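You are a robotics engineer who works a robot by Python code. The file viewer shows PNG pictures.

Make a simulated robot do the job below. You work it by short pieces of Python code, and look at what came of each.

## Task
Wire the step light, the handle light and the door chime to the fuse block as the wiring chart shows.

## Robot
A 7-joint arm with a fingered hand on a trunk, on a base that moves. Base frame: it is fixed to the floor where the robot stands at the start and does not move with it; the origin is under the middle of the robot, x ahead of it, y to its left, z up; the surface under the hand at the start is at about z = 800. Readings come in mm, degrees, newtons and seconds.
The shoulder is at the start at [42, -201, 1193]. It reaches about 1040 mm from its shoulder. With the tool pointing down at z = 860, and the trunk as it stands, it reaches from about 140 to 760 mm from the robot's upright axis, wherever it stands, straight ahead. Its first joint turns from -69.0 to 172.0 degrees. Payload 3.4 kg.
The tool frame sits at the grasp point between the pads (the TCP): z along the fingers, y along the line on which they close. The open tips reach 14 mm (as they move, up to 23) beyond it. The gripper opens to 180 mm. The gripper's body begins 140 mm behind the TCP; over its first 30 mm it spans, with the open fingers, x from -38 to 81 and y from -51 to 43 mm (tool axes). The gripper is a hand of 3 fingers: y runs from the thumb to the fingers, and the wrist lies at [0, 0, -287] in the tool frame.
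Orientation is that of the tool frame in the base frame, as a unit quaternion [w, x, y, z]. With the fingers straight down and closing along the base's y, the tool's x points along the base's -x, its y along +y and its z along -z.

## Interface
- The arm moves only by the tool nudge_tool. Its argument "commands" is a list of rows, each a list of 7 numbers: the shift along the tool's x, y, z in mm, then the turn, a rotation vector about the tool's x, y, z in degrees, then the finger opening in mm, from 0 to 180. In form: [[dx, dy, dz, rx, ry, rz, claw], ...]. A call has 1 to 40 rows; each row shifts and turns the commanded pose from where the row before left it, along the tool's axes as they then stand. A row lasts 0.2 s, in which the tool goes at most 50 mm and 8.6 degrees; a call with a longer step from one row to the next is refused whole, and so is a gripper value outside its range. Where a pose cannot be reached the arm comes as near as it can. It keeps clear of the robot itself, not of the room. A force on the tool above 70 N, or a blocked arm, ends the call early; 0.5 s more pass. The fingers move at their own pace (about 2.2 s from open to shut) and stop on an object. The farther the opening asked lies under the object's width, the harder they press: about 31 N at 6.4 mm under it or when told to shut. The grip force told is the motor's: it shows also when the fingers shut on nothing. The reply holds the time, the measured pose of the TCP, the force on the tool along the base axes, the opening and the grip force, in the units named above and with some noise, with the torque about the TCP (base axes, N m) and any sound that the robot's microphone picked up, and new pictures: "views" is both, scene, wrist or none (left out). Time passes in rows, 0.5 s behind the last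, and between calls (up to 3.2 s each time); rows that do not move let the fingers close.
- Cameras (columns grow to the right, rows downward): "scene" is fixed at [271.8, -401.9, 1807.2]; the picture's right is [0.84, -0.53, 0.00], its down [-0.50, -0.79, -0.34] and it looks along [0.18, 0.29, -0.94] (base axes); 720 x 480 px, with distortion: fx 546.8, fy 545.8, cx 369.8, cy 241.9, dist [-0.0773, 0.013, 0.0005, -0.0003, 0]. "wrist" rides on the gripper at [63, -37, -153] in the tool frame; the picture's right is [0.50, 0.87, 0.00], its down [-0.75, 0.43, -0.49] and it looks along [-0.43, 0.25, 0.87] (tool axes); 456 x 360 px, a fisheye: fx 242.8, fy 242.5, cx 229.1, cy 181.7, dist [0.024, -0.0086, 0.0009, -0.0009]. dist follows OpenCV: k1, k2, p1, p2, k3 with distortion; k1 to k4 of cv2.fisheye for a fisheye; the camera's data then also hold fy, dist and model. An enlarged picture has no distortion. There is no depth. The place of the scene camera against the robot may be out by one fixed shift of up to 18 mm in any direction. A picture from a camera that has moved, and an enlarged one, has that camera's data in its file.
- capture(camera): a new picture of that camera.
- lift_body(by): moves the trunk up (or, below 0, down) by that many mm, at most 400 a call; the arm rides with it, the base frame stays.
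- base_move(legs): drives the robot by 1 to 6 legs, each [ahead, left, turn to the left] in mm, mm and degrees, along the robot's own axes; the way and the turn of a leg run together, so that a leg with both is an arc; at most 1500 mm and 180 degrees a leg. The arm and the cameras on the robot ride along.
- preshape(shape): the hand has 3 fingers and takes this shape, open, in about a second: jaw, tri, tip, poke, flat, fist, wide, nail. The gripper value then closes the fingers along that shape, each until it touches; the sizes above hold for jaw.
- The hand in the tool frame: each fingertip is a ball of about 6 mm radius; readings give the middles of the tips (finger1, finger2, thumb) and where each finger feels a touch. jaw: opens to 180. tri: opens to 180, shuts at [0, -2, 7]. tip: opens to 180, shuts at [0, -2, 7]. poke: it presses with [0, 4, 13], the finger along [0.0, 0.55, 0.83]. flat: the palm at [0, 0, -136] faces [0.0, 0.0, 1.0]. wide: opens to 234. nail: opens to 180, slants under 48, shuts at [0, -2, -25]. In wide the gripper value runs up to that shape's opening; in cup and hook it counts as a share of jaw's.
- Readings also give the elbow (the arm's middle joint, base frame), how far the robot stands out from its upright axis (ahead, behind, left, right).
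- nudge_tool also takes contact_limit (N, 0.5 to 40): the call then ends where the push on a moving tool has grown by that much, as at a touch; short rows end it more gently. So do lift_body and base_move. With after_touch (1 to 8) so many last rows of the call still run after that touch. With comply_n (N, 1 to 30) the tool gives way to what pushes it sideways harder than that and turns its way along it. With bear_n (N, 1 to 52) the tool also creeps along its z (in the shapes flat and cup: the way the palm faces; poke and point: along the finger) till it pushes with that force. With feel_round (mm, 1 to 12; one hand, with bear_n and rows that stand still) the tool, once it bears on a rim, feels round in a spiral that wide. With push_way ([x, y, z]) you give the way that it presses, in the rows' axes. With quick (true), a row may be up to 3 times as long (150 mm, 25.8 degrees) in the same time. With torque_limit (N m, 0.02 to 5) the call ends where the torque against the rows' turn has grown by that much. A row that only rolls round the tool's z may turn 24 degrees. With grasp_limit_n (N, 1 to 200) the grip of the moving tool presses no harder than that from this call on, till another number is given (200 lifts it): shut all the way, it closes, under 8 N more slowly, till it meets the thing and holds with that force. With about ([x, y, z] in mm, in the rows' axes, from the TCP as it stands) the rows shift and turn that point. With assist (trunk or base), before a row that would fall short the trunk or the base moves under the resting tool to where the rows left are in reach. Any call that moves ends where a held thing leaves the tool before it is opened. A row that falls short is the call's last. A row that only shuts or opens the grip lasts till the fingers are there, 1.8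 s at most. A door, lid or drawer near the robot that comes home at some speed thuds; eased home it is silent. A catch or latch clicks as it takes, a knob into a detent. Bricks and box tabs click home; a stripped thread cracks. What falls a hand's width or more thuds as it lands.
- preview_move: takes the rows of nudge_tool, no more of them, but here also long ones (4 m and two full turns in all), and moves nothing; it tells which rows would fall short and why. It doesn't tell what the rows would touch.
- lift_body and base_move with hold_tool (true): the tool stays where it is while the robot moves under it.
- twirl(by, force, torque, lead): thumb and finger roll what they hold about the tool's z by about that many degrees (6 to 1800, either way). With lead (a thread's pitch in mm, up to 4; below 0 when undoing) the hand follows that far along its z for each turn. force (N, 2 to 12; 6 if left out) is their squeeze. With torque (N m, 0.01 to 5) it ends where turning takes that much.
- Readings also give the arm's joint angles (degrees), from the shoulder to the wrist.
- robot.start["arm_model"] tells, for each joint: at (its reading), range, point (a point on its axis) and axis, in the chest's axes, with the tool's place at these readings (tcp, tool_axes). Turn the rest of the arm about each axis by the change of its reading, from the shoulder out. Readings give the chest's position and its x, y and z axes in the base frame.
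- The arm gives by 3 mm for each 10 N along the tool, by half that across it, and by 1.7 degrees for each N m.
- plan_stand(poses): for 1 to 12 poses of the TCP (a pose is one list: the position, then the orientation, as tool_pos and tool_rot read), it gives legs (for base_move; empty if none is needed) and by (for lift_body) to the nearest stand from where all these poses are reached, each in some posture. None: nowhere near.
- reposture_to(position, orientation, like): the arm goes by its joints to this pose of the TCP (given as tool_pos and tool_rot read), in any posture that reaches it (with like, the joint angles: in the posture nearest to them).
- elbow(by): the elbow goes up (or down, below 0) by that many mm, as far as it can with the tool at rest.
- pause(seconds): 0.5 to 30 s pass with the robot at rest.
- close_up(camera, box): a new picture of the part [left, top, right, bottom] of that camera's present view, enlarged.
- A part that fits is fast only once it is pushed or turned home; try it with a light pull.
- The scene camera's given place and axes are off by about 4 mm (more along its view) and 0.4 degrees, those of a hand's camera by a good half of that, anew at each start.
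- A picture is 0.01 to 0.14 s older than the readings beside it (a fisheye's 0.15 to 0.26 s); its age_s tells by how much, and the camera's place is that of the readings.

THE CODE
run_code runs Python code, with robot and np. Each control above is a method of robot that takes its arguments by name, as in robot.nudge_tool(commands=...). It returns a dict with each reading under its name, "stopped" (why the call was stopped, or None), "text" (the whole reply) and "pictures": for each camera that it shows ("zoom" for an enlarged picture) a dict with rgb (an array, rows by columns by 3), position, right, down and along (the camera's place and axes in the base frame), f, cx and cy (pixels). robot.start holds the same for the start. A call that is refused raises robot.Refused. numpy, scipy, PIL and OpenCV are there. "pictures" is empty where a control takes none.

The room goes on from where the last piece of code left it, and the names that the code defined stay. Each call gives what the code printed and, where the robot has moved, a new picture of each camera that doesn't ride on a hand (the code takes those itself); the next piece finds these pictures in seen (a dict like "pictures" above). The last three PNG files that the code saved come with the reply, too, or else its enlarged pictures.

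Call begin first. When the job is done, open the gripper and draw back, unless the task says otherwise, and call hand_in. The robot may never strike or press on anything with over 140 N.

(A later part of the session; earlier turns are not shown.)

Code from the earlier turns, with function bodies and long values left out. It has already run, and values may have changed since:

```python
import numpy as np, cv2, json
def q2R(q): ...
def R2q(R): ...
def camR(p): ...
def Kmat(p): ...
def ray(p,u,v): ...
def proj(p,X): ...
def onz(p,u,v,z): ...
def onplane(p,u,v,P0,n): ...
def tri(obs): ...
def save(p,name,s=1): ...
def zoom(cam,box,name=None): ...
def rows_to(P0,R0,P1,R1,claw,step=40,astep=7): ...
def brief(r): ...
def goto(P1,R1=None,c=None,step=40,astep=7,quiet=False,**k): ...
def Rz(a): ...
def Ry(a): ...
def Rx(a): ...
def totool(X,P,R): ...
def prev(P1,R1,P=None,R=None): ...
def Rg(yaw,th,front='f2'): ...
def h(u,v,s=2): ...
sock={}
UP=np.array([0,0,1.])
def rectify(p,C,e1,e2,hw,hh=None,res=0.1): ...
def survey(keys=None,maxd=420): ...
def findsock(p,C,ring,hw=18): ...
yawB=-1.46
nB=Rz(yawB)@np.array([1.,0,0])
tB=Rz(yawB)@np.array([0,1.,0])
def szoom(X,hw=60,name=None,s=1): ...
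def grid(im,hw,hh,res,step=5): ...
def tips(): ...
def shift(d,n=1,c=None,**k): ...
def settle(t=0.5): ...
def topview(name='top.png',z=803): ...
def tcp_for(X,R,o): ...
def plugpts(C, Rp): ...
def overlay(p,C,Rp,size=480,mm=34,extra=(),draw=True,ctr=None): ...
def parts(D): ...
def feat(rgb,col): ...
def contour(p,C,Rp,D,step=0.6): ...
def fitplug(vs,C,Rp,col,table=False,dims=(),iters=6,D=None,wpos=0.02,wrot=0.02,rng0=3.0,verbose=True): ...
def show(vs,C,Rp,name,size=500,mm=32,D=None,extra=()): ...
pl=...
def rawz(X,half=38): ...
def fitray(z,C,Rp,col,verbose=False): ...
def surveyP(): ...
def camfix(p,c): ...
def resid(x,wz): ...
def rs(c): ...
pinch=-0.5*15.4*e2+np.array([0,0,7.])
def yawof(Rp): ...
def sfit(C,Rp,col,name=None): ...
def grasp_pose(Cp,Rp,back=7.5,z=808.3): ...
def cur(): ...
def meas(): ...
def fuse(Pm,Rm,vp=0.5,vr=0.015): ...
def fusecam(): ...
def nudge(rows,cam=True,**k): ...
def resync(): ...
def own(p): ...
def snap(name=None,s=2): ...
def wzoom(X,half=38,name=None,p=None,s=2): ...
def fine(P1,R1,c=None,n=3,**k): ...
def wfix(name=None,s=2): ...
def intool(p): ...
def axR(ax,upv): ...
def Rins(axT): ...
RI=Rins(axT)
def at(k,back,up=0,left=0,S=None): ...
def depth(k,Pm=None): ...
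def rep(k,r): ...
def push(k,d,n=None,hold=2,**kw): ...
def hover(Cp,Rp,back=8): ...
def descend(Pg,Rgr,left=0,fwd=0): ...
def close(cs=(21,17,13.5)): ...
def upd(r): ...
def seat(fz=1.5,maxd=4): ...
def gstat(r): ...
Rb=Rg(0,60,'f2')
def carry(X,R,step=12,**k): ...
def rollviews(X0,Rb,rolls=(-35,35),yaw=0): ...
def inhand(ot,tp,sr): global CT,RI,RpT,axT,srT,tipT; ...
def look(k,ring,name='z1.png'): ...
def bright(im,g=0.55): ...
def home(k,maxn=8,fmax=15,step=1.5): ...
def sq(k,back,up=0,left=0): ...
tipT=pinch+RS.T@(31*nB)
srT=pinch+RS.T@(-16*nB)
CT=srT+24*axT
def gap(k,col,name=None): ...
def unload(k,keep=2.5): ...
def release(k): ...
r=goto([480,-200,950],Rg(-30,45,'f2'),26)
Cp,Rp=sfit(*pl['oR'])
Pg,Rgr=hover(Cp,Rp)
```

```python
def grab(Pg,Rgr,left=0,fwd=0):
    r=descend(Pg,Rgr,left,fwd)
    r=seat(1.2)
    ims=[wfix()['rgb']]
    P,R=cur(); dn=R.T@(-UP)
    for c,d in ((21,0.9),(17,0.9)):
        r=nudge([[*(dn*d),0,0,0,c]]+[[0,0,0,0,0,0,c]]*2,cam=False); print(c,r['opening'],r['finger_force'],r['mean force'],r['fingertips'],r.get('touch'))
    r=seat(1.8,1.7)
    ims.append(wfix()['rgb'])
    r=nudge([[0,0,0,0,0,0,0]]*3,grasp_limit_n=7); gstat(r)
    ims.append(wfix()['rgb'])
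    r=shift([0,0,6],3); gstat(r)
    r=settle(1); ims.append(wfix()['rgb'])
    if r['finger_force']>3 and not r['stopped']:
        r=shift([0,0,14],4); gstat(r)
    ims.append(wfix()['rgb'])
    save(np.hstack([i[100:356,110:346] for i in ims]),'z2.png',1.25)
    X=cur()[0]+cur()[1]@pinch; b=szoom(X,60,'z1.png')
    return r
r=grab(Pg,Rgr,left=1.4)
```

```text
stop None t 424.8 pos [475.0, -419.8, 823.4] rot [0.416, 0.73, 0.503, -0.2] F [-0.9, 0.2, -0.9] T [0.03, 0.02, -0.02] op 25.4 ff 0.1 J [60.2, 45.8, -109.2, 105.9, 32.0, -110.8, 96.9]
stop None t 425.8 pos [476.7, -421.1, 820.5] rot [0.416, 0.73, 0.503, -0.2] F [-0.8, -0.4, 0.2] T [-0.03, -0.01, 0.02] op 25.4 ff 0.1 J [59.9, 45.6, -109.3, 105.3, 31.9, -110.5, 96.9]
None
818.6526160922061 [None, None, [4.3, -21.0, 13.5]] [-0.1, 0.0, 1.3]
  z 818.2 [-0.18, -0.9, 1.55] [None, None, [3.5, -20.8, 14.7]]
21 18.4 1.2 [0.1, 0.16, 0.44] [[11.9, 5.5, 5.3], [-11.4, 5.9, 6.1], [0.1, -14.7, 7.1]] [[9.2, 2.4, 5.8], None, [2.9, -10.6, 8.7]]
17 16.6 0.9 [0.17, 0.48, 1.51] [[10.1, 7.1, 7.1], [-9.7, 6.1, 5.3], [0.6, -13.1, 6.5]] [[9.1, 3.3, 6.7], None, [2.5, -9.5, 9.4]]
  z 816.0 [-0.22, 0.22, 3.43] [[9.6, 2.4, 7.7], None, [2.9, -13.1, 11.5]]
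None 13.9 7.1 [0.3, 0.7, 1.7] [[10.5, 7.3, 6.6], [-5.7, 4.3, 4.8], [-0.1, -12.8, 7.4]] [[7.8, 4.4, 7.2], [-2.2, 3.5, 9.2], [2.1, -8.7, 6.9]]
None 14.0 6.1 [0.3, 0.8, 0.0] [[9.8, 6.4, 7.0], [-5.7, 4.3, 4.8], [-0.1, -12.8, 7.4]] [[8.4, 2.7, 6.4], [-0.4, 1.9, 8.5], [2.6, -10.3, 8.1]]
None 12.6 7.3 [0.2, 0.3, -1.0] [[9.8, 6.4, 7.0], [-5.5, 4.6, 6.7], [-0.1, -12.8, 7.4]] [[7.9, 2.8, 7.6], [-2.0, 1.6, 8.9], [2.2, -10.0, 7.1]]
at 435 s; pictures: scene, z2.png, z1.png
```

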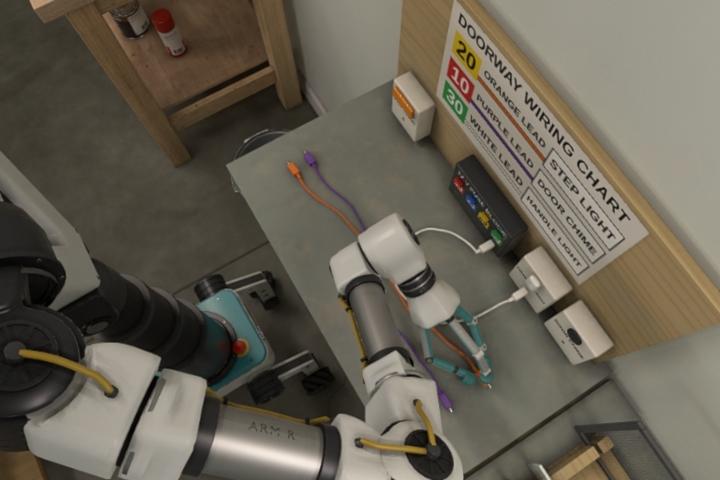

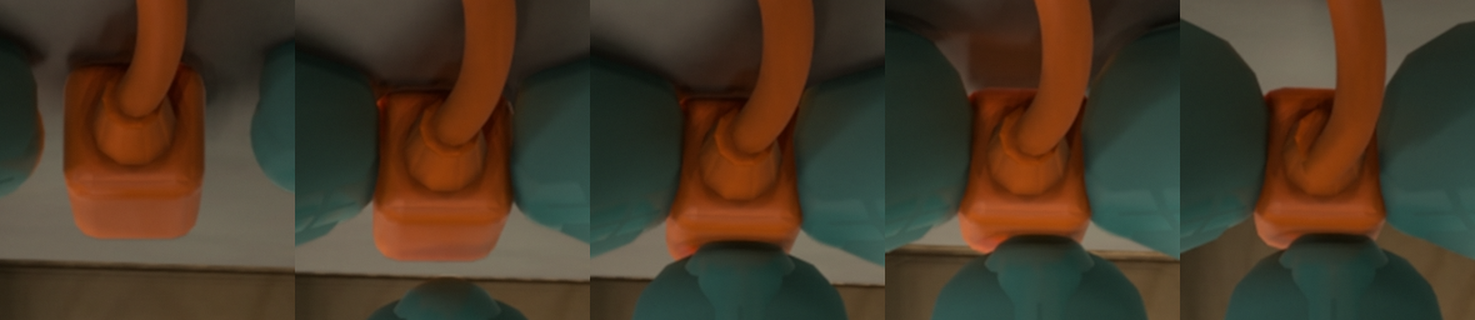

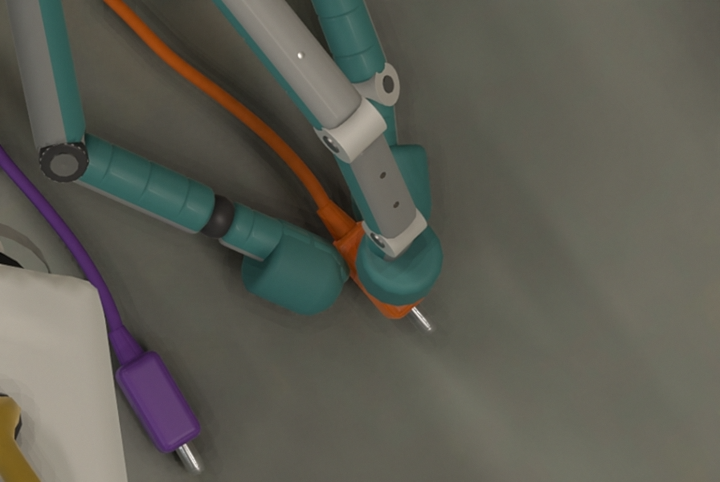

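```python
r=carry([482,-410,880],Rg(-75,52,'f2'))
if not r['stopped']: r=carry([525,-320,885],Rg(-35,55,'f2'))
if not r['stopped']: r=carry([555,-210,890],Rb)
topview()
if not r['stopped']:
    ot=rollviews(np.array([560,-200,890.]),Rb,rolls=(35,-35))
    w2=wfix('z2.png',1.3)
```

```text
None 12.5 7.2 [0.0, 0.1, -0.7] [[9.8, 6.4, 7.0], [-5.5, 4.6, 6.7], [-0.1, -12.8, 7.4]] [[8.0, 2.3, 7.0], [-1.6, 2.4, 8.9], [2.4, -11.1, 7.7]]
  elbow [259.2, -482.1, 1202.6] [66.5, 51.8, -108.6, 118.3, 32.4, -113.0, 91.8]
None 12.5 7.4 [-0.8, -1.1, 0.1] [[9.8, 6.4, 7.0], [-5.8, 4.1, 5.4], [-0.1, -12.8, 7.4]] [[7.3, 2.1, 6.7], [-1.2, 0.7, 9.2], [1.8, -10.6, 7.4]]
  elbow [246.3, -495.2, 1217.9] [70.1, 54.0, -124.4, 125.9, 1.4, -96.3, 73.1]
None 12.3 7.5 [0.3, -0.1, -0.4] [[9.8, 6.4, 7.0], [-5.8, 4.1, 5.4], [-0.1, -12.8, 7.4]] [[8.1, 3.2, 7.4], [-1.5, 2.8, 8.9], [1.6, -10.0, 7.3]]
  elbow [218.7, -515.0, 1210.0] [65.8, 58.6, -123.1, 122.8, -24.6, -69.2, 57.2]
every row is in reach
fine 1 [-0.06  0.23 -0.11] None elbow [160.4, -543.8, 1211.6] F [0.7, 0.1, -0.4]
every row is in reach
fine 1 [-0.33  0.12  0.29] None elbow [284.3, -436.7, 1165.5] F [-0.2, 0.9, -0.2]
at 448 s; pictures: scene, top.png, z1.png, z2.png
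```

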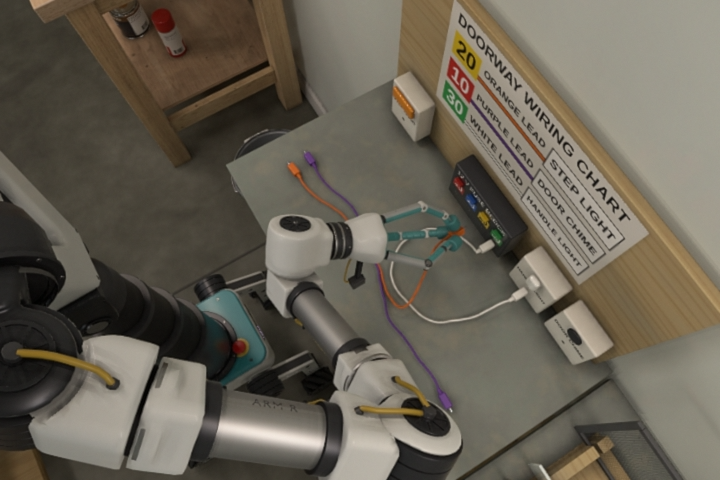

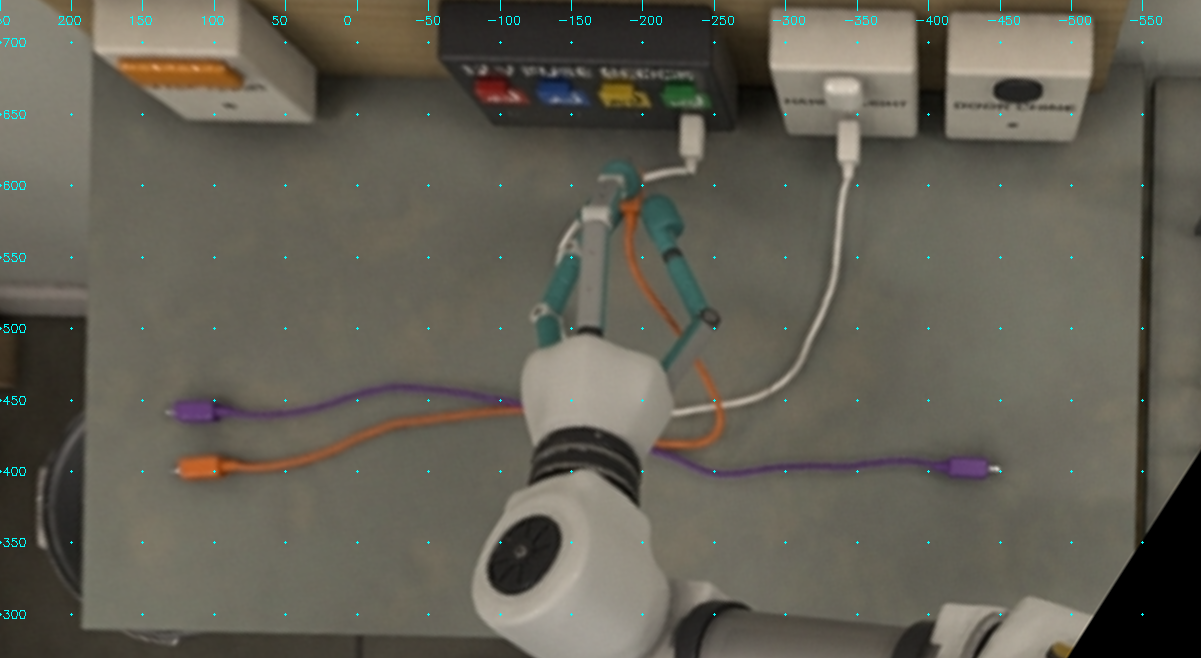

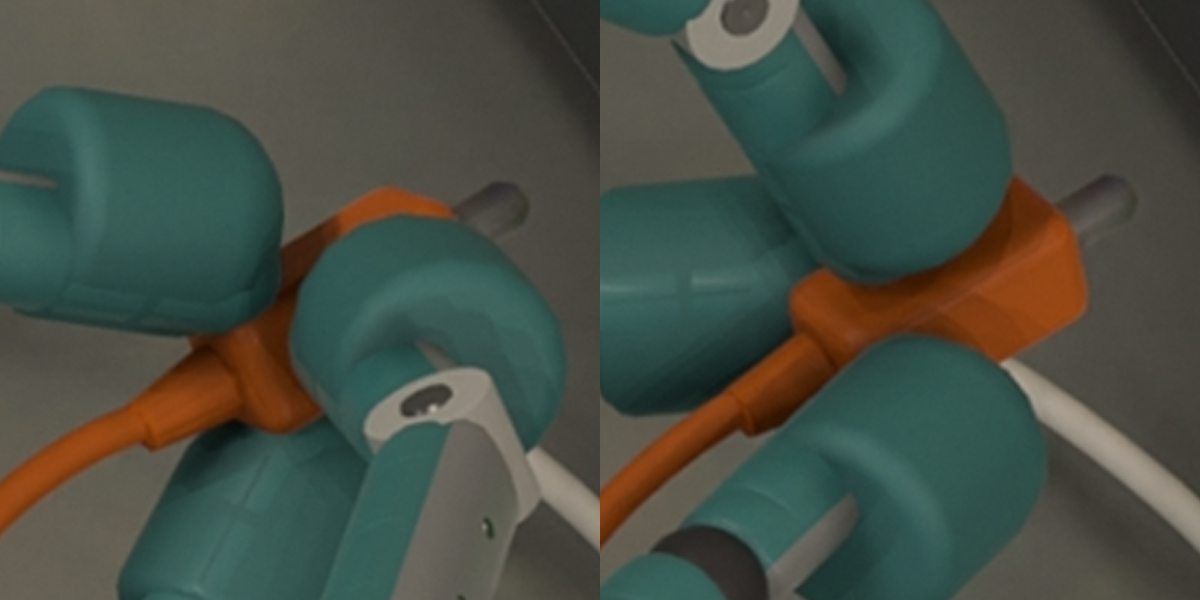

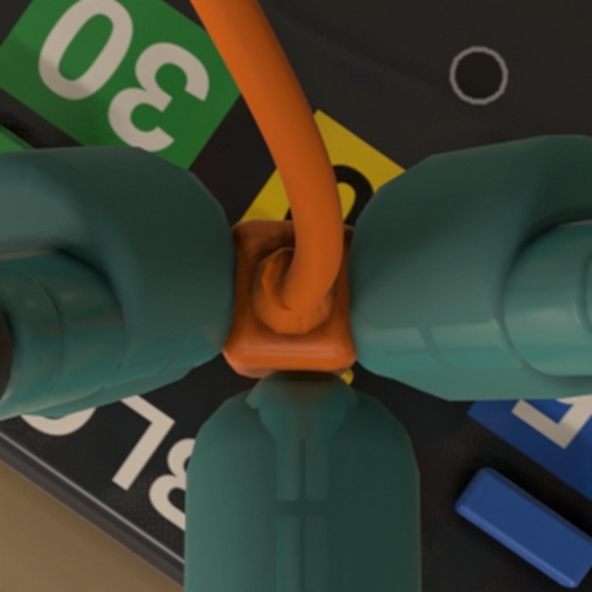

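```python
inhand(ot,[(526,195),(535,188)],[(143,426),(139,411)])
prev(at('20',25,18),RI)
r=goto(at('20',35,28),RI,step=10,astep=5); gstat(r)
r=fine(at('20',10,18),RI,step=8,contact_limit=3)
w,b=look('20',True)
```

```text
err [0.1 0.1] [0.14 0.14] len 47.4 tip [34.42 -3.51 -3.74] sr [-12.63  -2.73   1.79] pitch -6.7 yaw -1.0
every row is in reach
stop None t 449.8 pos [561.7, -198.4, 882.7] rot [0.496, 0.224, 0.829, 0.13] F [-0.8, 0.3, 0.1] T [-0.04, 0.01, -0.02] op 12.2 ff 6.7 J [58.5, 55.6, -117.0, 118.1, -27.2, -69.6, 56.8]
None 12.2 6.7 [-0.8, 0.3, 0.1] [[9.8, 6.4, 7.0], [-5.8, 4.1, 5.4], [-0.1, -12.8, 7.4]] [[7.5, 3.4, 7.1], [-0.6, 1.9, 9.0], [2.1, -10.4, 6.6]]
fine 2 [-0.03  0.07 -0.12] None elbow [231.7, -493.5, 1180.7] F [0.1, -0.2, -0.9]
socket seen [0.01 0.3  0.5 ] 0.18
at 452 s; pictures: scene, z1.png
```

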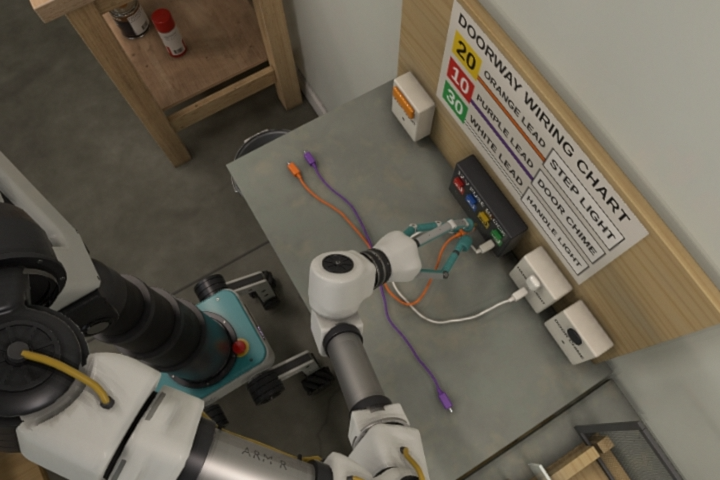

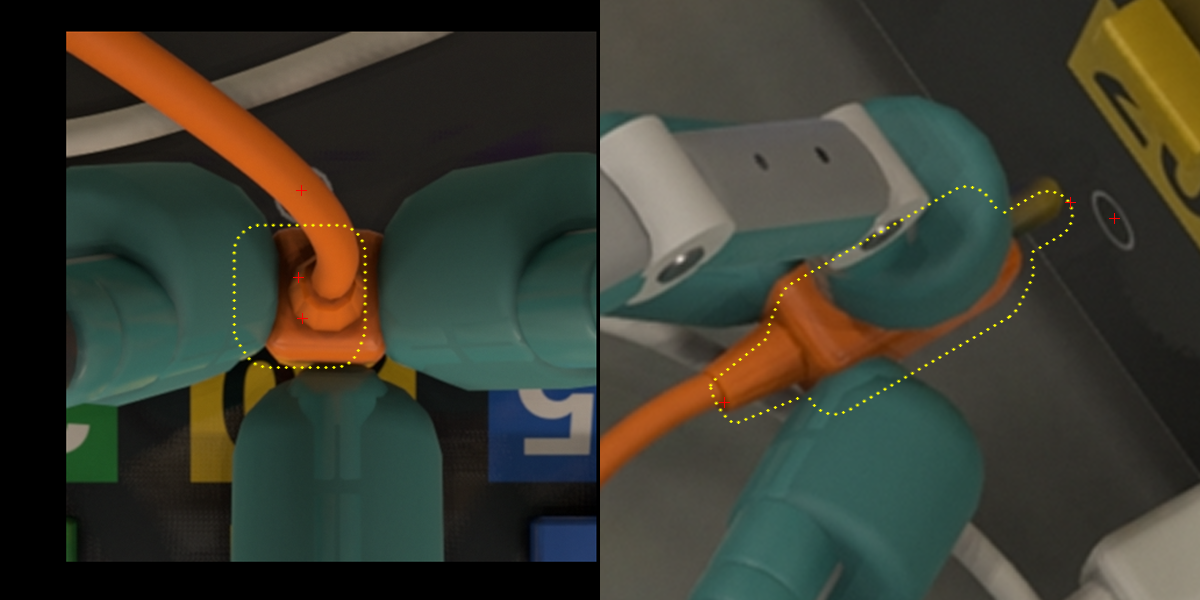

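```python
def adjust(left=0,up=0,fwd=0):
    global tipT,srT,CT
    d=RI.T@(left*tB+up*UP+fwd*nB); tipT=tipT+d; srT=srT+d; CT=CT+d
adjust(left=2.1,up=0.2)
r=fine(at('20',5,8),RI,step=5,contact_limit=3,n=1)
r=fine(at('20',3,0),RI,step=3,contact_limit=3); rep('20',r); print(r.get('touch'))
w,b=look('20',True)
```

```text
fine 0 [0.05 0.18 0.11] None elbow [232.1, -493.2, 1174.5] F [0.0, 0.4, -0.1]
fine 1 [ 0.02 -0.11  0.13] None elbow [232.3, -492.1, 1171.0] F [0.2, 0.1, 0.3]
in,left,up est [-2.98 -0.1   0.12] meas [-3.25 -0.87  1.08] F [0.2, 0.1, 0.3] T [0.01, 0.02, 0.03] ff 4.7 | None | []
[[6.8, 5.2, 7.6], [-1.2, 0.7, 7.6], [1.6, -9.8, 8.0]]
socket seen [ 0.05  1.8  -3.  ] 0.31
at 454 s; pictures: scene, z1.png
```

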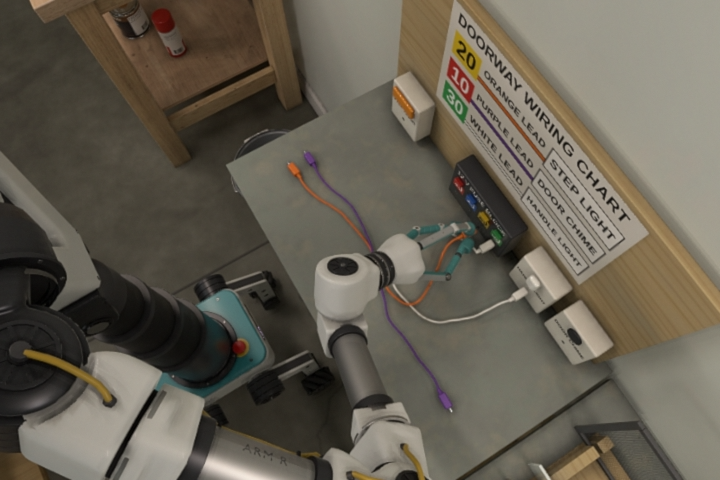

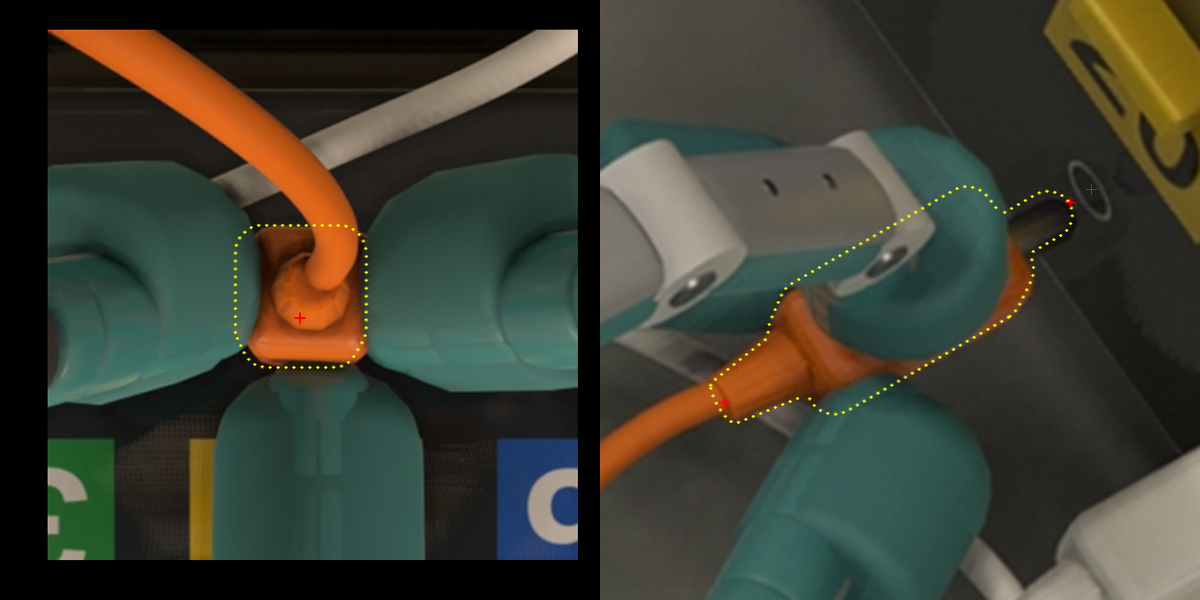

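```python
adjust(left=-0.6,up=-0.6)
r=goto(at('20',1,0),RI,step=1,contact_limit=3,quiet=True); rep('20',r)
r=push('20',2.5,hold=3,contact_limit=4)
r=push('20',2,hold=3,contact_limit=4)
w,b=look('20',True)
save(bright(overlay(b,sock['20']-6*nB,Rp,500,16,draw=False)['rgb']),'z2.png')
```

```text
in,left,up est [-0.86 -0.16 -0.17] meas [-0.49 -0.69 -1.28] F [-0.6, -0.5, -1.4] T [-0.01, 0.0, 0.02] ff 4.8 | None | []
in,left,up est [ 1.46 -0.41 -0.23] meas [ 0.12 -1.83 -0.52] F [-1.79, 0.62, 0.23] T [-0.01, 0.01, 0.03] ff 4.7 | None | []
in,left,up est [ 3.46 -0.41 -0.23] meas [ 2.81 -1.36  1.08] F [-2.67, 0.86, 0.36] T [0.03, 0.0, 0.01] ff 7.1 | None | []
socket seen [0.12 4.7  2.1 ] 0.28
at 459 s; pictures: scene, z1.png, z2.png
```

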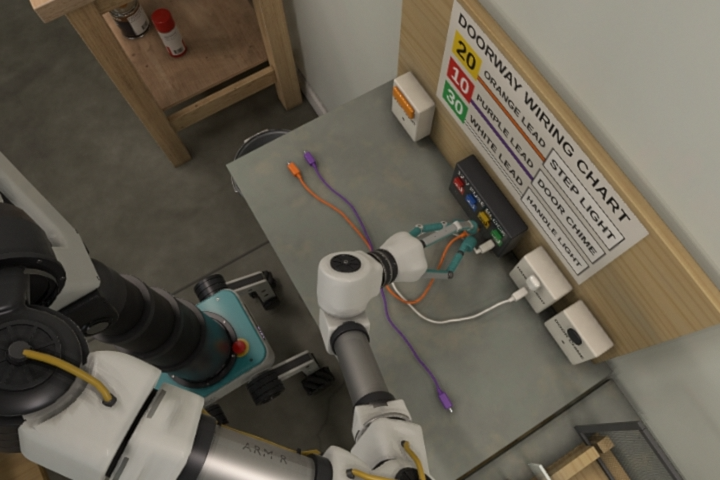

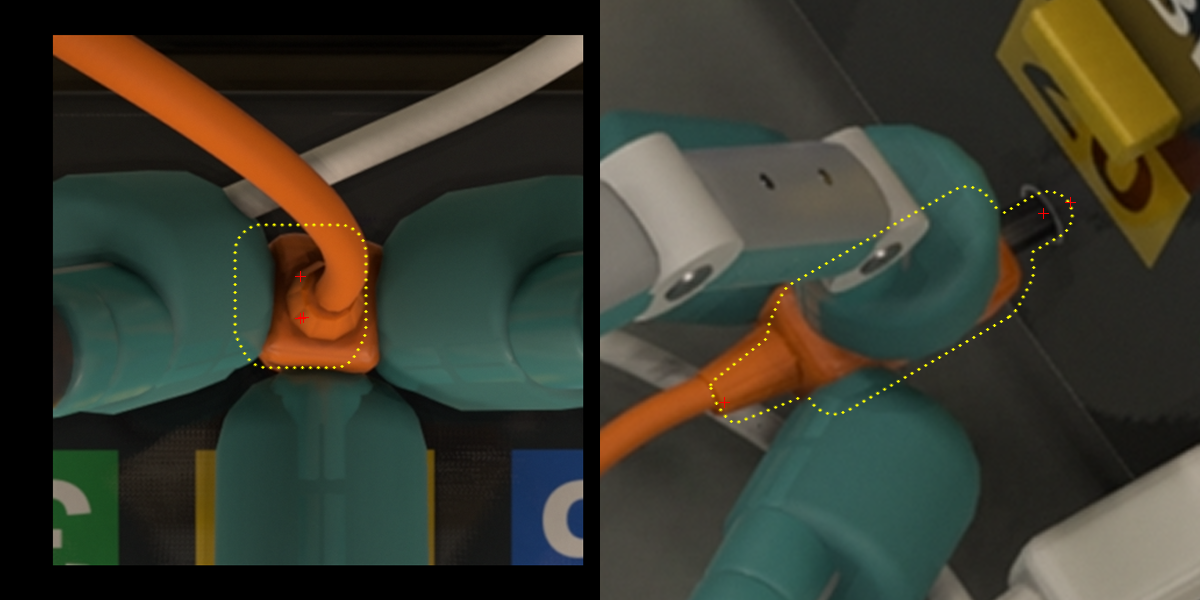

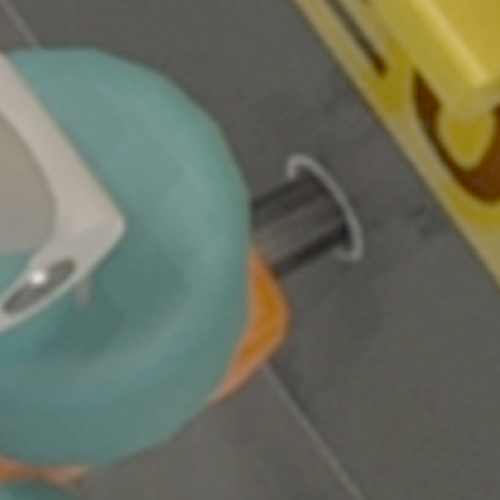

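```python
def drive(k,grip=18,fend=14.5,maxn=14):
    P,R=cur()
    r=nudge([[*(R.T@(1.0*nB)),0,0,0,0]]+[[0,0,0,0,0,0,0]]*3,grasp_limit_n=grip,cam=False); rep(k,r)
    snapd=0; bs=[]
    for i in range(maxn):
        F=np.array(r['mean force']); P,R=cur()
        d=1.5*nB+np.array([0,np.clip(F[1]*0.15,-.3,.3),np.clip((F[2]+0.25*F[0])*0.15,-.3,.4)])
        r=nudge([[*(R.T@d/3),0,0,0,0]]*3+[[0,0,0,0,0,0,0]]*3,cam=False); rep(k,r)
        if snapd: snapd+=1
        if 'heard' in r['text'] and not snapd: snapd=1
        if snapd: bs.append(szoom(sock[k]-15*nB,60))
        F=np.array(r['mean force'])
        if r['stopped'] or abs(F[1])>5 or abs(F[2])>9 or -F[0]>17 or (snapd>=3 and -F[0]>fend) or snapd>=6: break
    gstat(r)
    if not bs: bs=[szoom(sock[k]-15*nB,60)]
    show([bs[0],bs[len(bs)//2],bs[-1]],sock[k]-14*nB,Rz(yawB),'z1.png',500,30)
    wfix('z2.png',1.2)
    return snapd
print(drive('20'))
```

```text
in,left,up est [ 4.46 -0.41 -0.23] meas [ 2.72 -1.3   0.56] F [-2.66, 0.66, 1.71] T [0.03, -0.01, 0.03] ff 18.4 | None | []
in,left,up est [ 5.95 -0.31 -0.07] meas [ 4.09 -0.06  1.16] F [-5.09, 0.4, 2.53] T [0.03, 0.0, 0.0] ff 17.8 | None | []
in,left,up est [ 7.45 -0.25  0.12] meas [ 4.09 -0.06  1.16] F [-5.15, 0.18, 1.79] T [0.0, 0.02, 0.0] ff 18.0 | None | []
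in,left,up est [ 8.95 -0.22  0.19] meas [5.43 1.34 2.18] F [-7.47, -0.07, 1.63] T [-0.03, 0.01, 0.01] ff 18.1 | None | []
in,left,up est [10.45 -0.23  0.16] meas [ 6.48 -0.34  2.68] F [-9.0, -0.05, 2.55] T [0.02, -0.02, -0.02] ff 18.0 | None | []
in,left,up est [11.95 -0.24  0.2 ] meas [ 7.58 -0.29  1.77] F [-10.85, 0.61, 3.03] T [-0.02, 0.02, -0.02] ff 17.5 | None | []
in,left,up est [13.45 -0.15  0.25] meas [ 7.76 -0.33  0.7 ] F [-12.71, -0.07, 2.8] T [0.02, 0.01, 0.02] ff 17.9 | None | []
in,left,up est [14.95 -0.16  0.19] meas [ 8.26 -0.36  0.91] F [-13.98, -0.02, 3.34] T [0.0, 0.02, 0.01] ff 18.3 | None | []
in,left,up est [16.45 -0.16  0.17] meas [11.08 -1.14  1.2 ] F [-12.06, -0.63, 2.91] T [-0.02, -0.02, 0.0] ff 17.9 | None | ['heard: snap']
in,left,up est [17.95 -0.26  0.15] meas [11.28 -1.08  1.31] F [-12.31, -0.84, 2.47] T [0.0, 0.03, -0.02] ff 17.5 | None | []
in,left,up est [19.46 -0.38  0.06] meas [11.58 -0.78  1.11] F [-15.23, -1.15, 4.84] T [-0.01, -0.02, 0.0] ff 18.7 | None | []
None 12.5 18.7 [-14.7, -1.6, 3.5] [[7.1, 7.9, 7.6], [-1.8, 2.0, 4.5], [0.0, -10.5, 6.6]] [[7.5, 5.3, 6.8], [1.3, 2.5, 9.6], [1.3, -8.7, 6.7]]
3
at 473 s; pictures: scene, z1.png, z2.png
```

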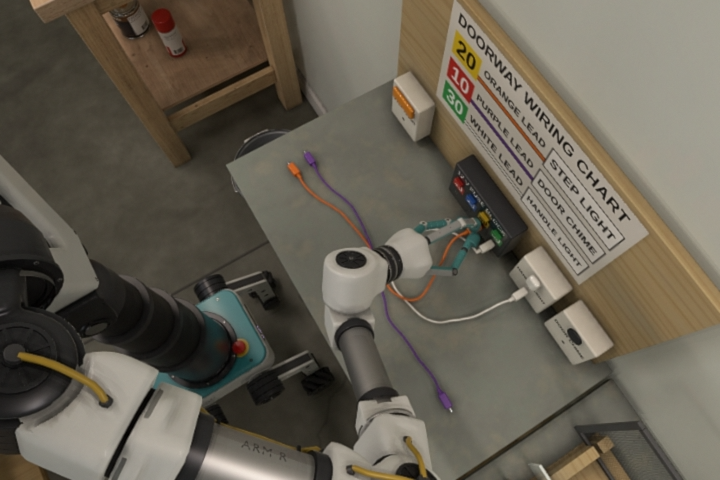

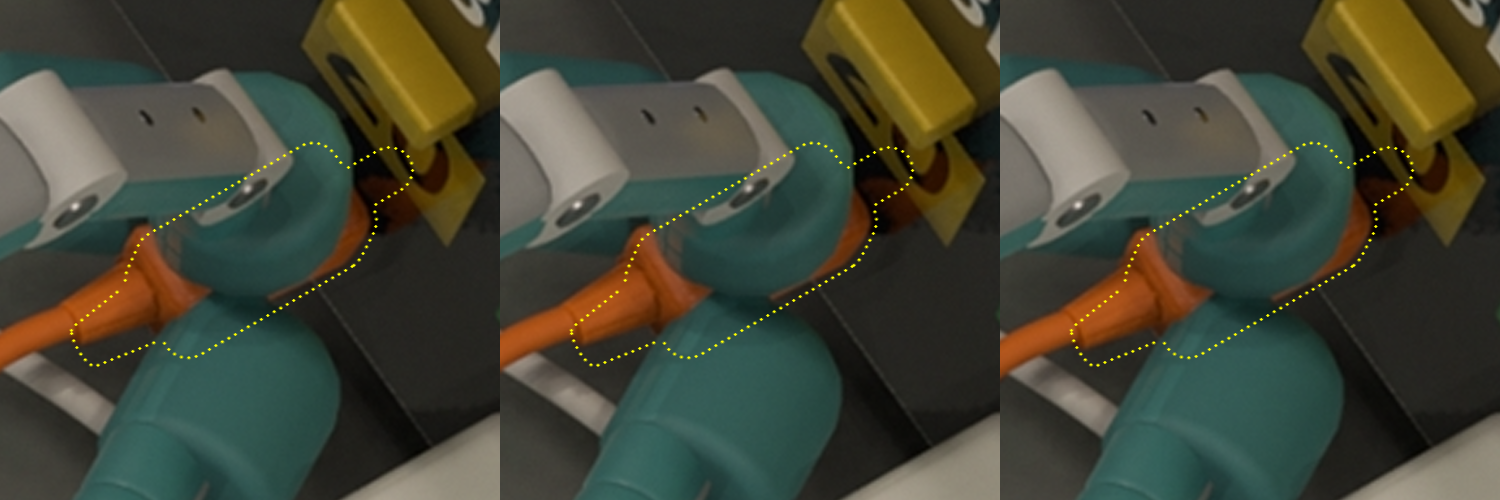

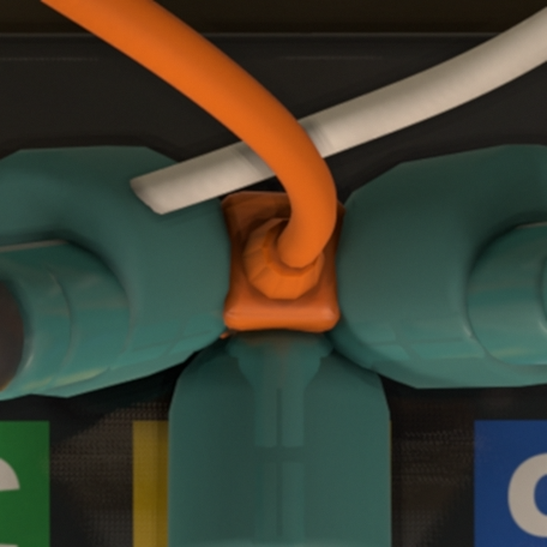

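```python
P,R=cur()
r=nudge([[*(R.T@(-0.6*tB)),0,0,0,0]]*3+[[0,0,0,0,0,0,0]]*3,cam=False); rep('20',r)
r=unload('20')
release('20')
```

```text
in,left,up est [19.46 -2.18  0.06] meas [11.59 -0.77  1.33] F [-15.04, 0.75, 4.03] T [0.02, 0.0, 0.06] ff 18.0 | None | []
in,left,up est [15.95 -2.08  0.67] meas [11.09 -1.04  1.42] F [-8.84, 0.94, 1.21] T [0.01, -0.02, 0.05] ff 17.1 | None | []
in,left,up est [13.41 -1.91  0.85] meas [11.13 -1.6   1.5 ] F [-4.94, 1.08, 0.41] T [0.01, -0.01, 0.08] ff 18.4 | None | []
in,left,up est [12.43 -1.67  0.91] meas [11.05 -1.68  1.78] F [-3.06, 1.3, -0.2] T [-0.01, -0.04, 0.07] ff 18.2 | None | []
stop None t 479.0 pos [607.7, -202.9, 856.7] rot [0.496, 0.228, 0.828, 0.129] F [0.0, 0.7, 0.2] T [0.01, -0.01, -0.01] op 21.2 ff 0.1 J [59.7, 51.9, -116.2, 109.1, -25.1, -64.3, 59.2]
None [[12.4, 10.6, 6.7], [-12.3, 7.3, 5.9], [-0.5, -14.7, 5.6]]
stop None t 480.1 pos [595.3, -204.2, 858.5] rot [0.495, 0.228, 0.828, 0.129] F [0.1, 0.2, 1.3] T [-0.04, -0.02, 0.02] op 24.8 ff 0.0 J [59.0, 52.8, -116.2, 111.0, -25.8, -65.5, 58.8]
None []
None [0.9, 0.6, -0.7] None
None [0.0, -0.3, 0.3] None
None [-0.3, 0.3, 0.1] None
at 484 s; pictures: scene, z1.png, z2.png
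```

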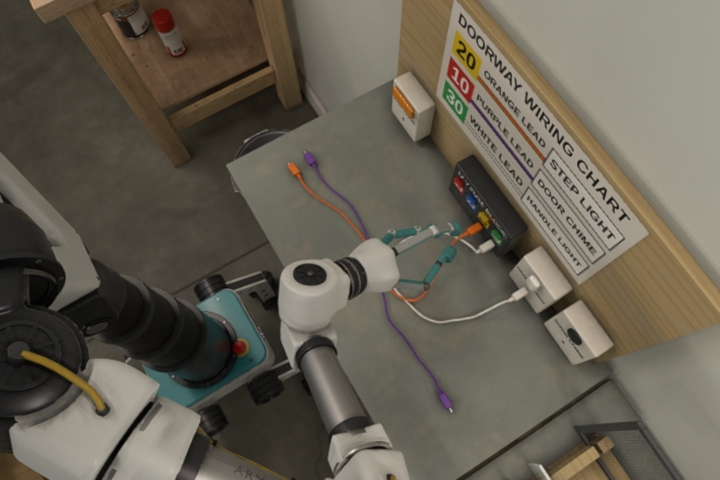

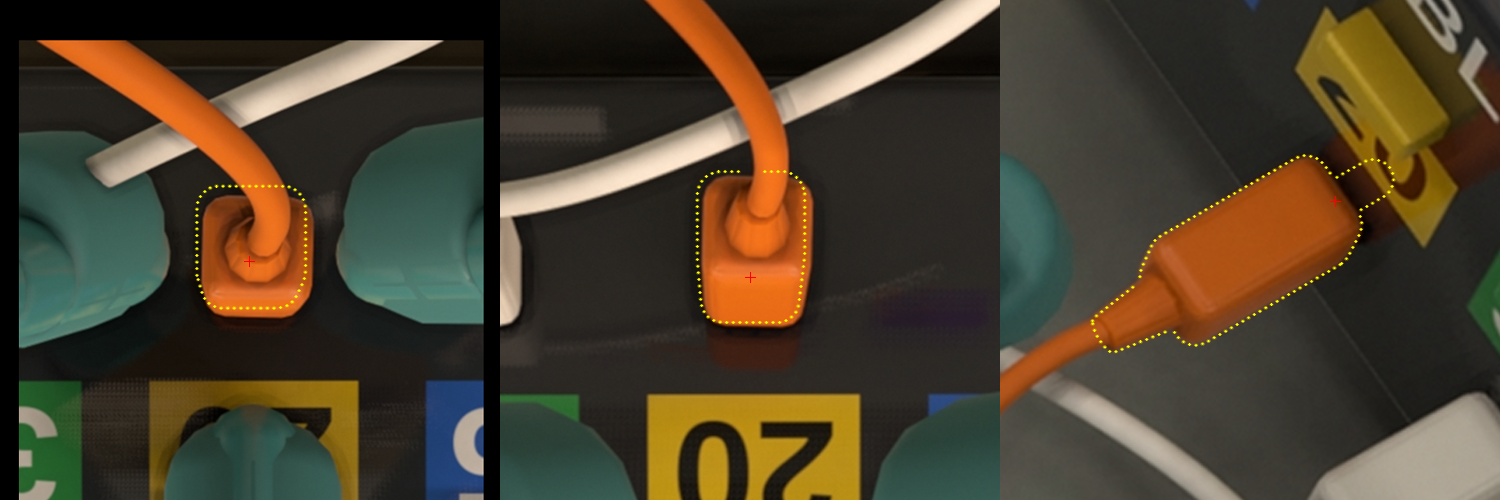

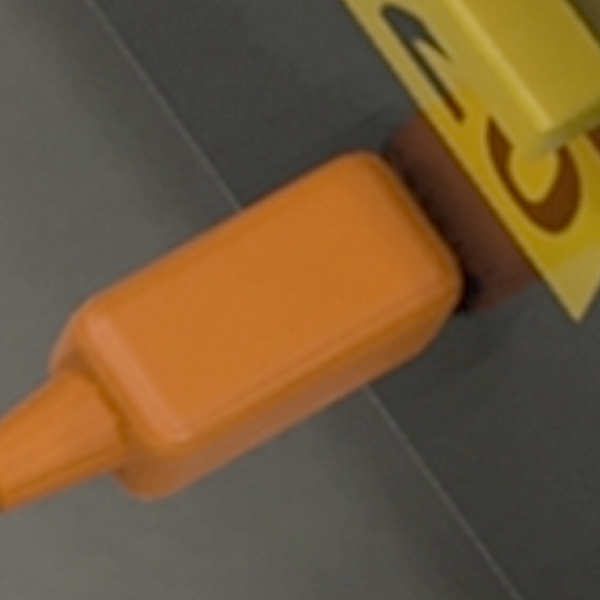

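```python
r=goto([500,-300,950],Rg(0,45,'f2'),26)
r=goto([470,-480,950],Rg(10,35,'f2'),26); print(r['elbow'],r['joint angles'])
topview()
z=szoom([450,-190,805],90,'z1.png',1.4)
```

```text
stop None t 485.6 pos [500.3, -299.6, 953.2] rot [0.372, 0.236, 0.892, 0.102] F [0.5, 0.4, 0.1] T [0.02, 0.04, 0.0] op 24.8 ff 0.2 J [71.5, 81.1, -115.5, 138.5, 0.3, -56.4, 33.1]
  (pose off by [-3.4  1.7 -2.8] )
stop None t 487.9 pos [466.6, -478.3, 947.2] rot [0.281, 0.166, 0.939, 0.102] F [0.4, -0.7, -0.1] T [0.0, -0.04, 0.01] op 24.8 ff 0.0 J [70.0, 101.9, -100.2, 128.5, 51.6, -32.7, -24.9]
[-26.4, -584.0, 1330.4] [70.0, 101.9, -100.2, 128.5, 51.6, -32.7, -24.9]
at 488 s; pictures: scene, top.png, z1.png
```

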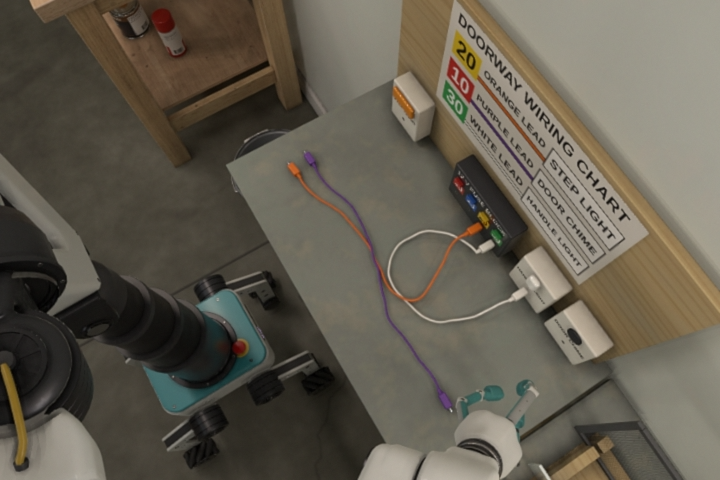

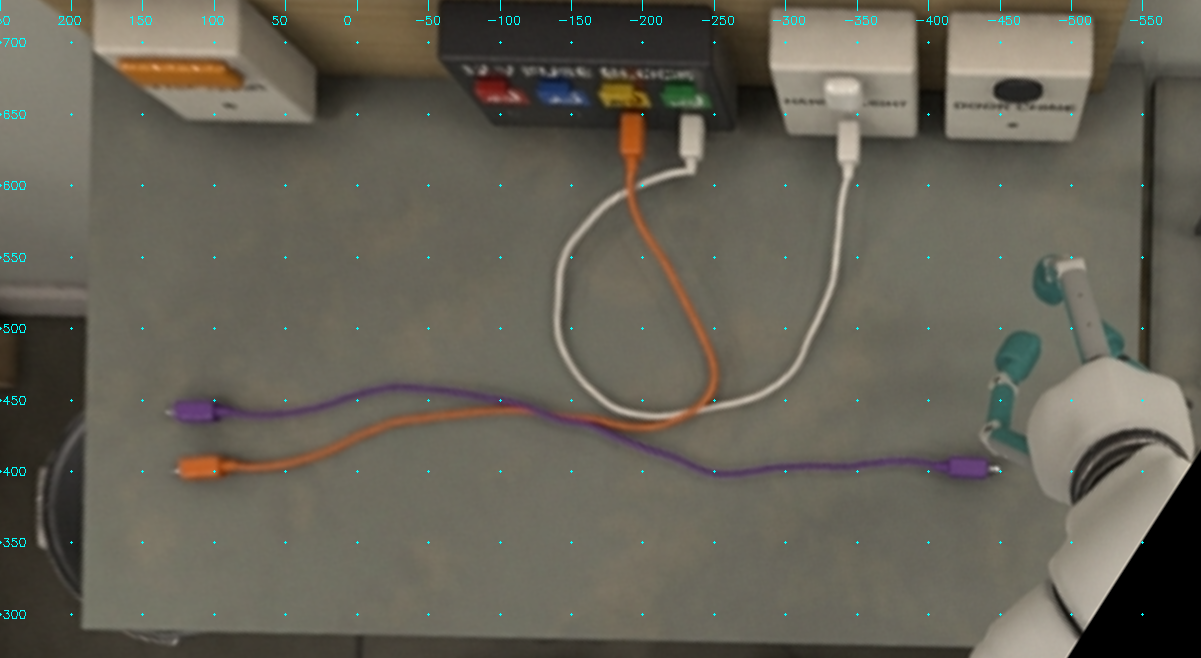

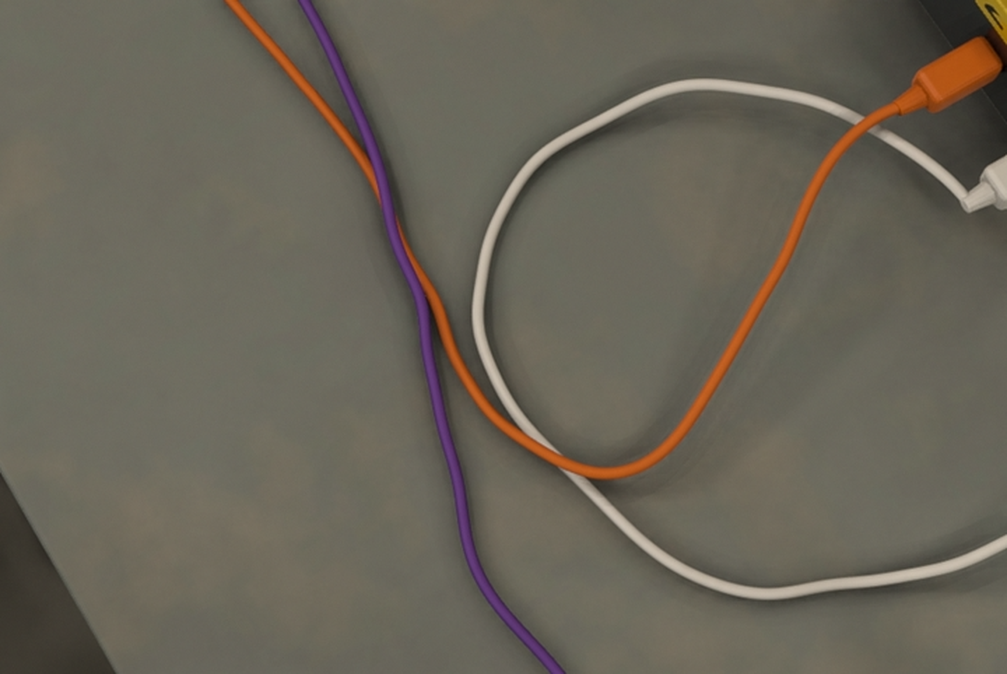

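```python
_nudge0=nudge
def nudge(rows,cam=True,**k):
    l=rows[-1]
    if (np.linalg.norm(l[:3])>5 or np.linalg.norm(l[3:6])>1.5) and len(rows)<=37 and 'contact_limit' not in k:
        rows=list(rows)+[[0,0,0,0,0,0,l[6]]]*3
    return _nudge0(rows,cam=cam,**k)
r=settle(); resync()
Cp,Rp=sfit(*pl['pR'])
r=goto([450,-400,930],Rg(-40,45,'f2'),26)
def hover(Cp,Rp,back=8,h=45):
    Pg,Rgr=grasp_pose(Cp,Rp,back=back)
    pr=prev(Pg+[0,0,h],Rgr)
    if 'every row' not in pr['text']: return Pg,Rgr
    r=goto(Pg+[0,0,h],Rgr,26,step=25,astep=6); print(r['elbow'])
    r=fine(Pg+[0,0,28],Rgr,26,n=1)
    r=fine(Pg+[0,0,14],Rgr,26,step=6,contact_limit=3)
    a=wzoom(Cp,45); b=szoom(Cp,60)
    P,R=cur()
    show([a,b],Cp,Rp,'z1.png',600,40,extra=[P+R@pinch])
    print(r['joint angles'])
    return Pg,Rgr
Pg,Rgr=hover(Cp,Rp)
```

```text
fit C [ 402.44 -428.07  807.29] yaw,pitch(down+),roll [-92.99   0.03   1.17] n [150] med 0.05 {}
score 29.2
stop None t 490.8 pos [452.2, -398.0, 931.1] rot [0.381, 0.532, 0.756, -0.032] F [-0.2, -0.4, -0.4] T [-0.05, -0.01, 0.0] op 24.8 ff 0.1 J [74.3, 74.8, -121.9, 139.5, 8.2, -89.1, 65.4]
every row is in reach
stop None t 493.4 pos [403.1, -419.0, 862.7] rot [0.394, 0.78, 0.422, -0.242] F [-0.2, 0.4, -0.5] T [-0.03, -0.03, -0.01] op 24.8 ff 0.0 J [72.0, 48.0, -119.0, 117.7, 50.9, -115.8, 115.8]
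[283.1, -467.9, 1212.0]
fine 0 [ 0.22 -0.78  0.41] None elbow [280.0, -465.0, 1208.7] F [0.3, 0.8, 0.5]
fine 2 [ 0.26 -0.   -0.04] None elbow [282.0, -459.4, 1199.4] F [-1.4, -0.1, -0.3]
[68.9, 46.2, -119.5, 113.6, 49.0, -113.2, 116.0]
at 498 s; pictures: scene, z1.png
```

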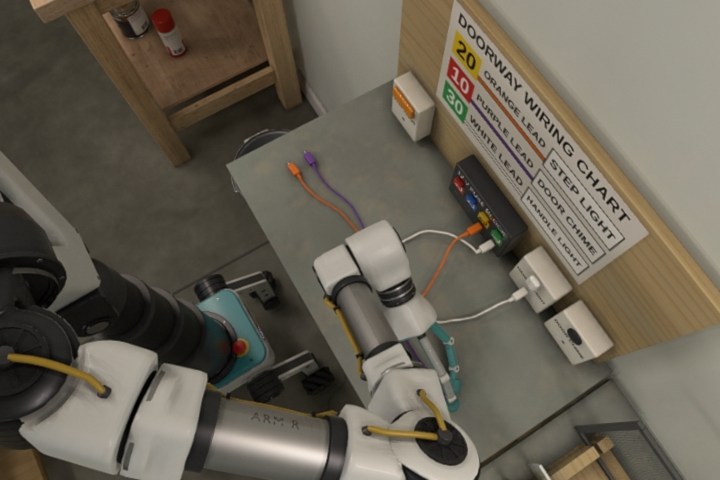

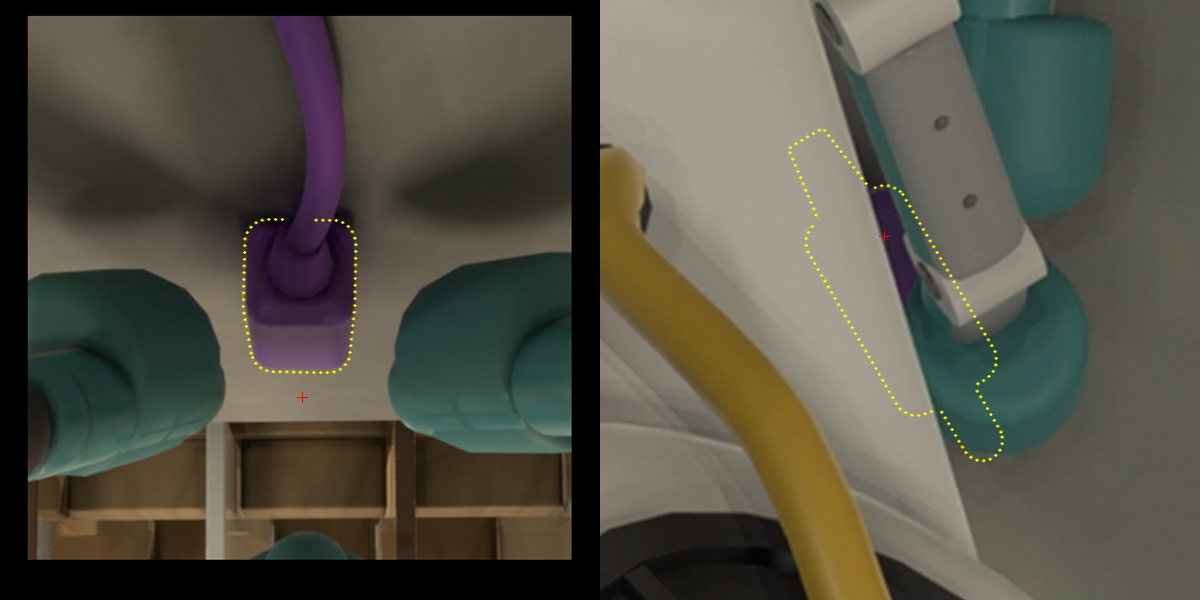

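```python
r=grab(Pg,Rgr,left=-0.45,fwd=1.0)
```

```text
stop None t 499.2 pos [402.6, -419.5, 822.3] rot [0.395, 0.779, 0.423, -0.241] F [-0.4, 0.0, 1.1] T [-0.02, 0.0, -0.04] op 24.8 ff 0.1 J [67.9, 45.6, -119.7, 112.3, 48.3, -112.4, 116.1]
stop None t 500.2 pos [401.6, -419.8, 819.3] rot [0.395, 0.779, 0.423, -0.241] F [-0.1, -0.3, 0.0] T [0.0, 0.01, -0.02] op 24.8 ff 0.0 J [67.7, 45.5, -119.7, 111.9, 48.2, -112.1, 116.0]
None
818.519527032899 None [-1.7, 0.3, 0.4]
817.971423308106 [None, None, [3.6, -20.5, 12.9]] [-1.3, 0.4, 0.5]
  z 817.4 [-0.67, 0.52, 2.9] [None, None, [3.5, -19.8, 14.0]]
21 19.9 1.1 [-0.05, -0.16, 0.83] [[11.9, 7.4, 5.5], [-11.1, 6.2, 5.1], [0.0, -15.0, 7.3]] [[8.7, 1.8, 5.6], None, [2.6, -11.7, 6.8]]
17 15.5 1.4 [0.08, 0.04, 1.36] [[10.6, 7.2, 7.0], [-7.9, 4.7, 5.0], [0.4, -13.2, 6.5]] [[9.2, 3.0, 6.7], None, [2.7, -11.1, 9.3]]
  z 815.3 [-0.06, 0.37, 1.71] [[8.6, 3.2, 7.2], None, [3.1, -12.0, 11.2]]
  z 814.7 [-1.1, -0.64, 4.33] [[8.3, 2.7, 6.5], None, [3.1, -13.0, 11.0]]
None 15.1 7.0 [-1.2, -0.5, 3.0] [[10.2, 7.4, 7.1], [-6.2, 4.5, 4.8], [-0.1, -12.8, 5.8]] [[7.8, 3.4, 5.1], [-2.4, 3.1, 8.4], [2.3, -10.1, 6.7]]
None 14.1 5.0 [0.0, 0.2, 0.0] [[10.2, 7.4, 7.1], [-6.1, 3.3, 6.0], [0.2, -12.6, 6.8]] [[8.5, 3.4, 6.8], [-2.3, 2.1, 7.7], [1.8, -9.0, 7.0]]
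None 14.3 5.1 [-0.4, -0.6, -0.8] [[10.2, 7.4, 7.1], [-7.6, 3.3, 5.9], [0.2, -12.6, 6.8]] [[8.0, 2.7, 6.6], [-2.0, 2.6, 9.1], [2.1, -10.8, 6.2]]
at 512 s; pictures: scene, z2.png, z1.png
```

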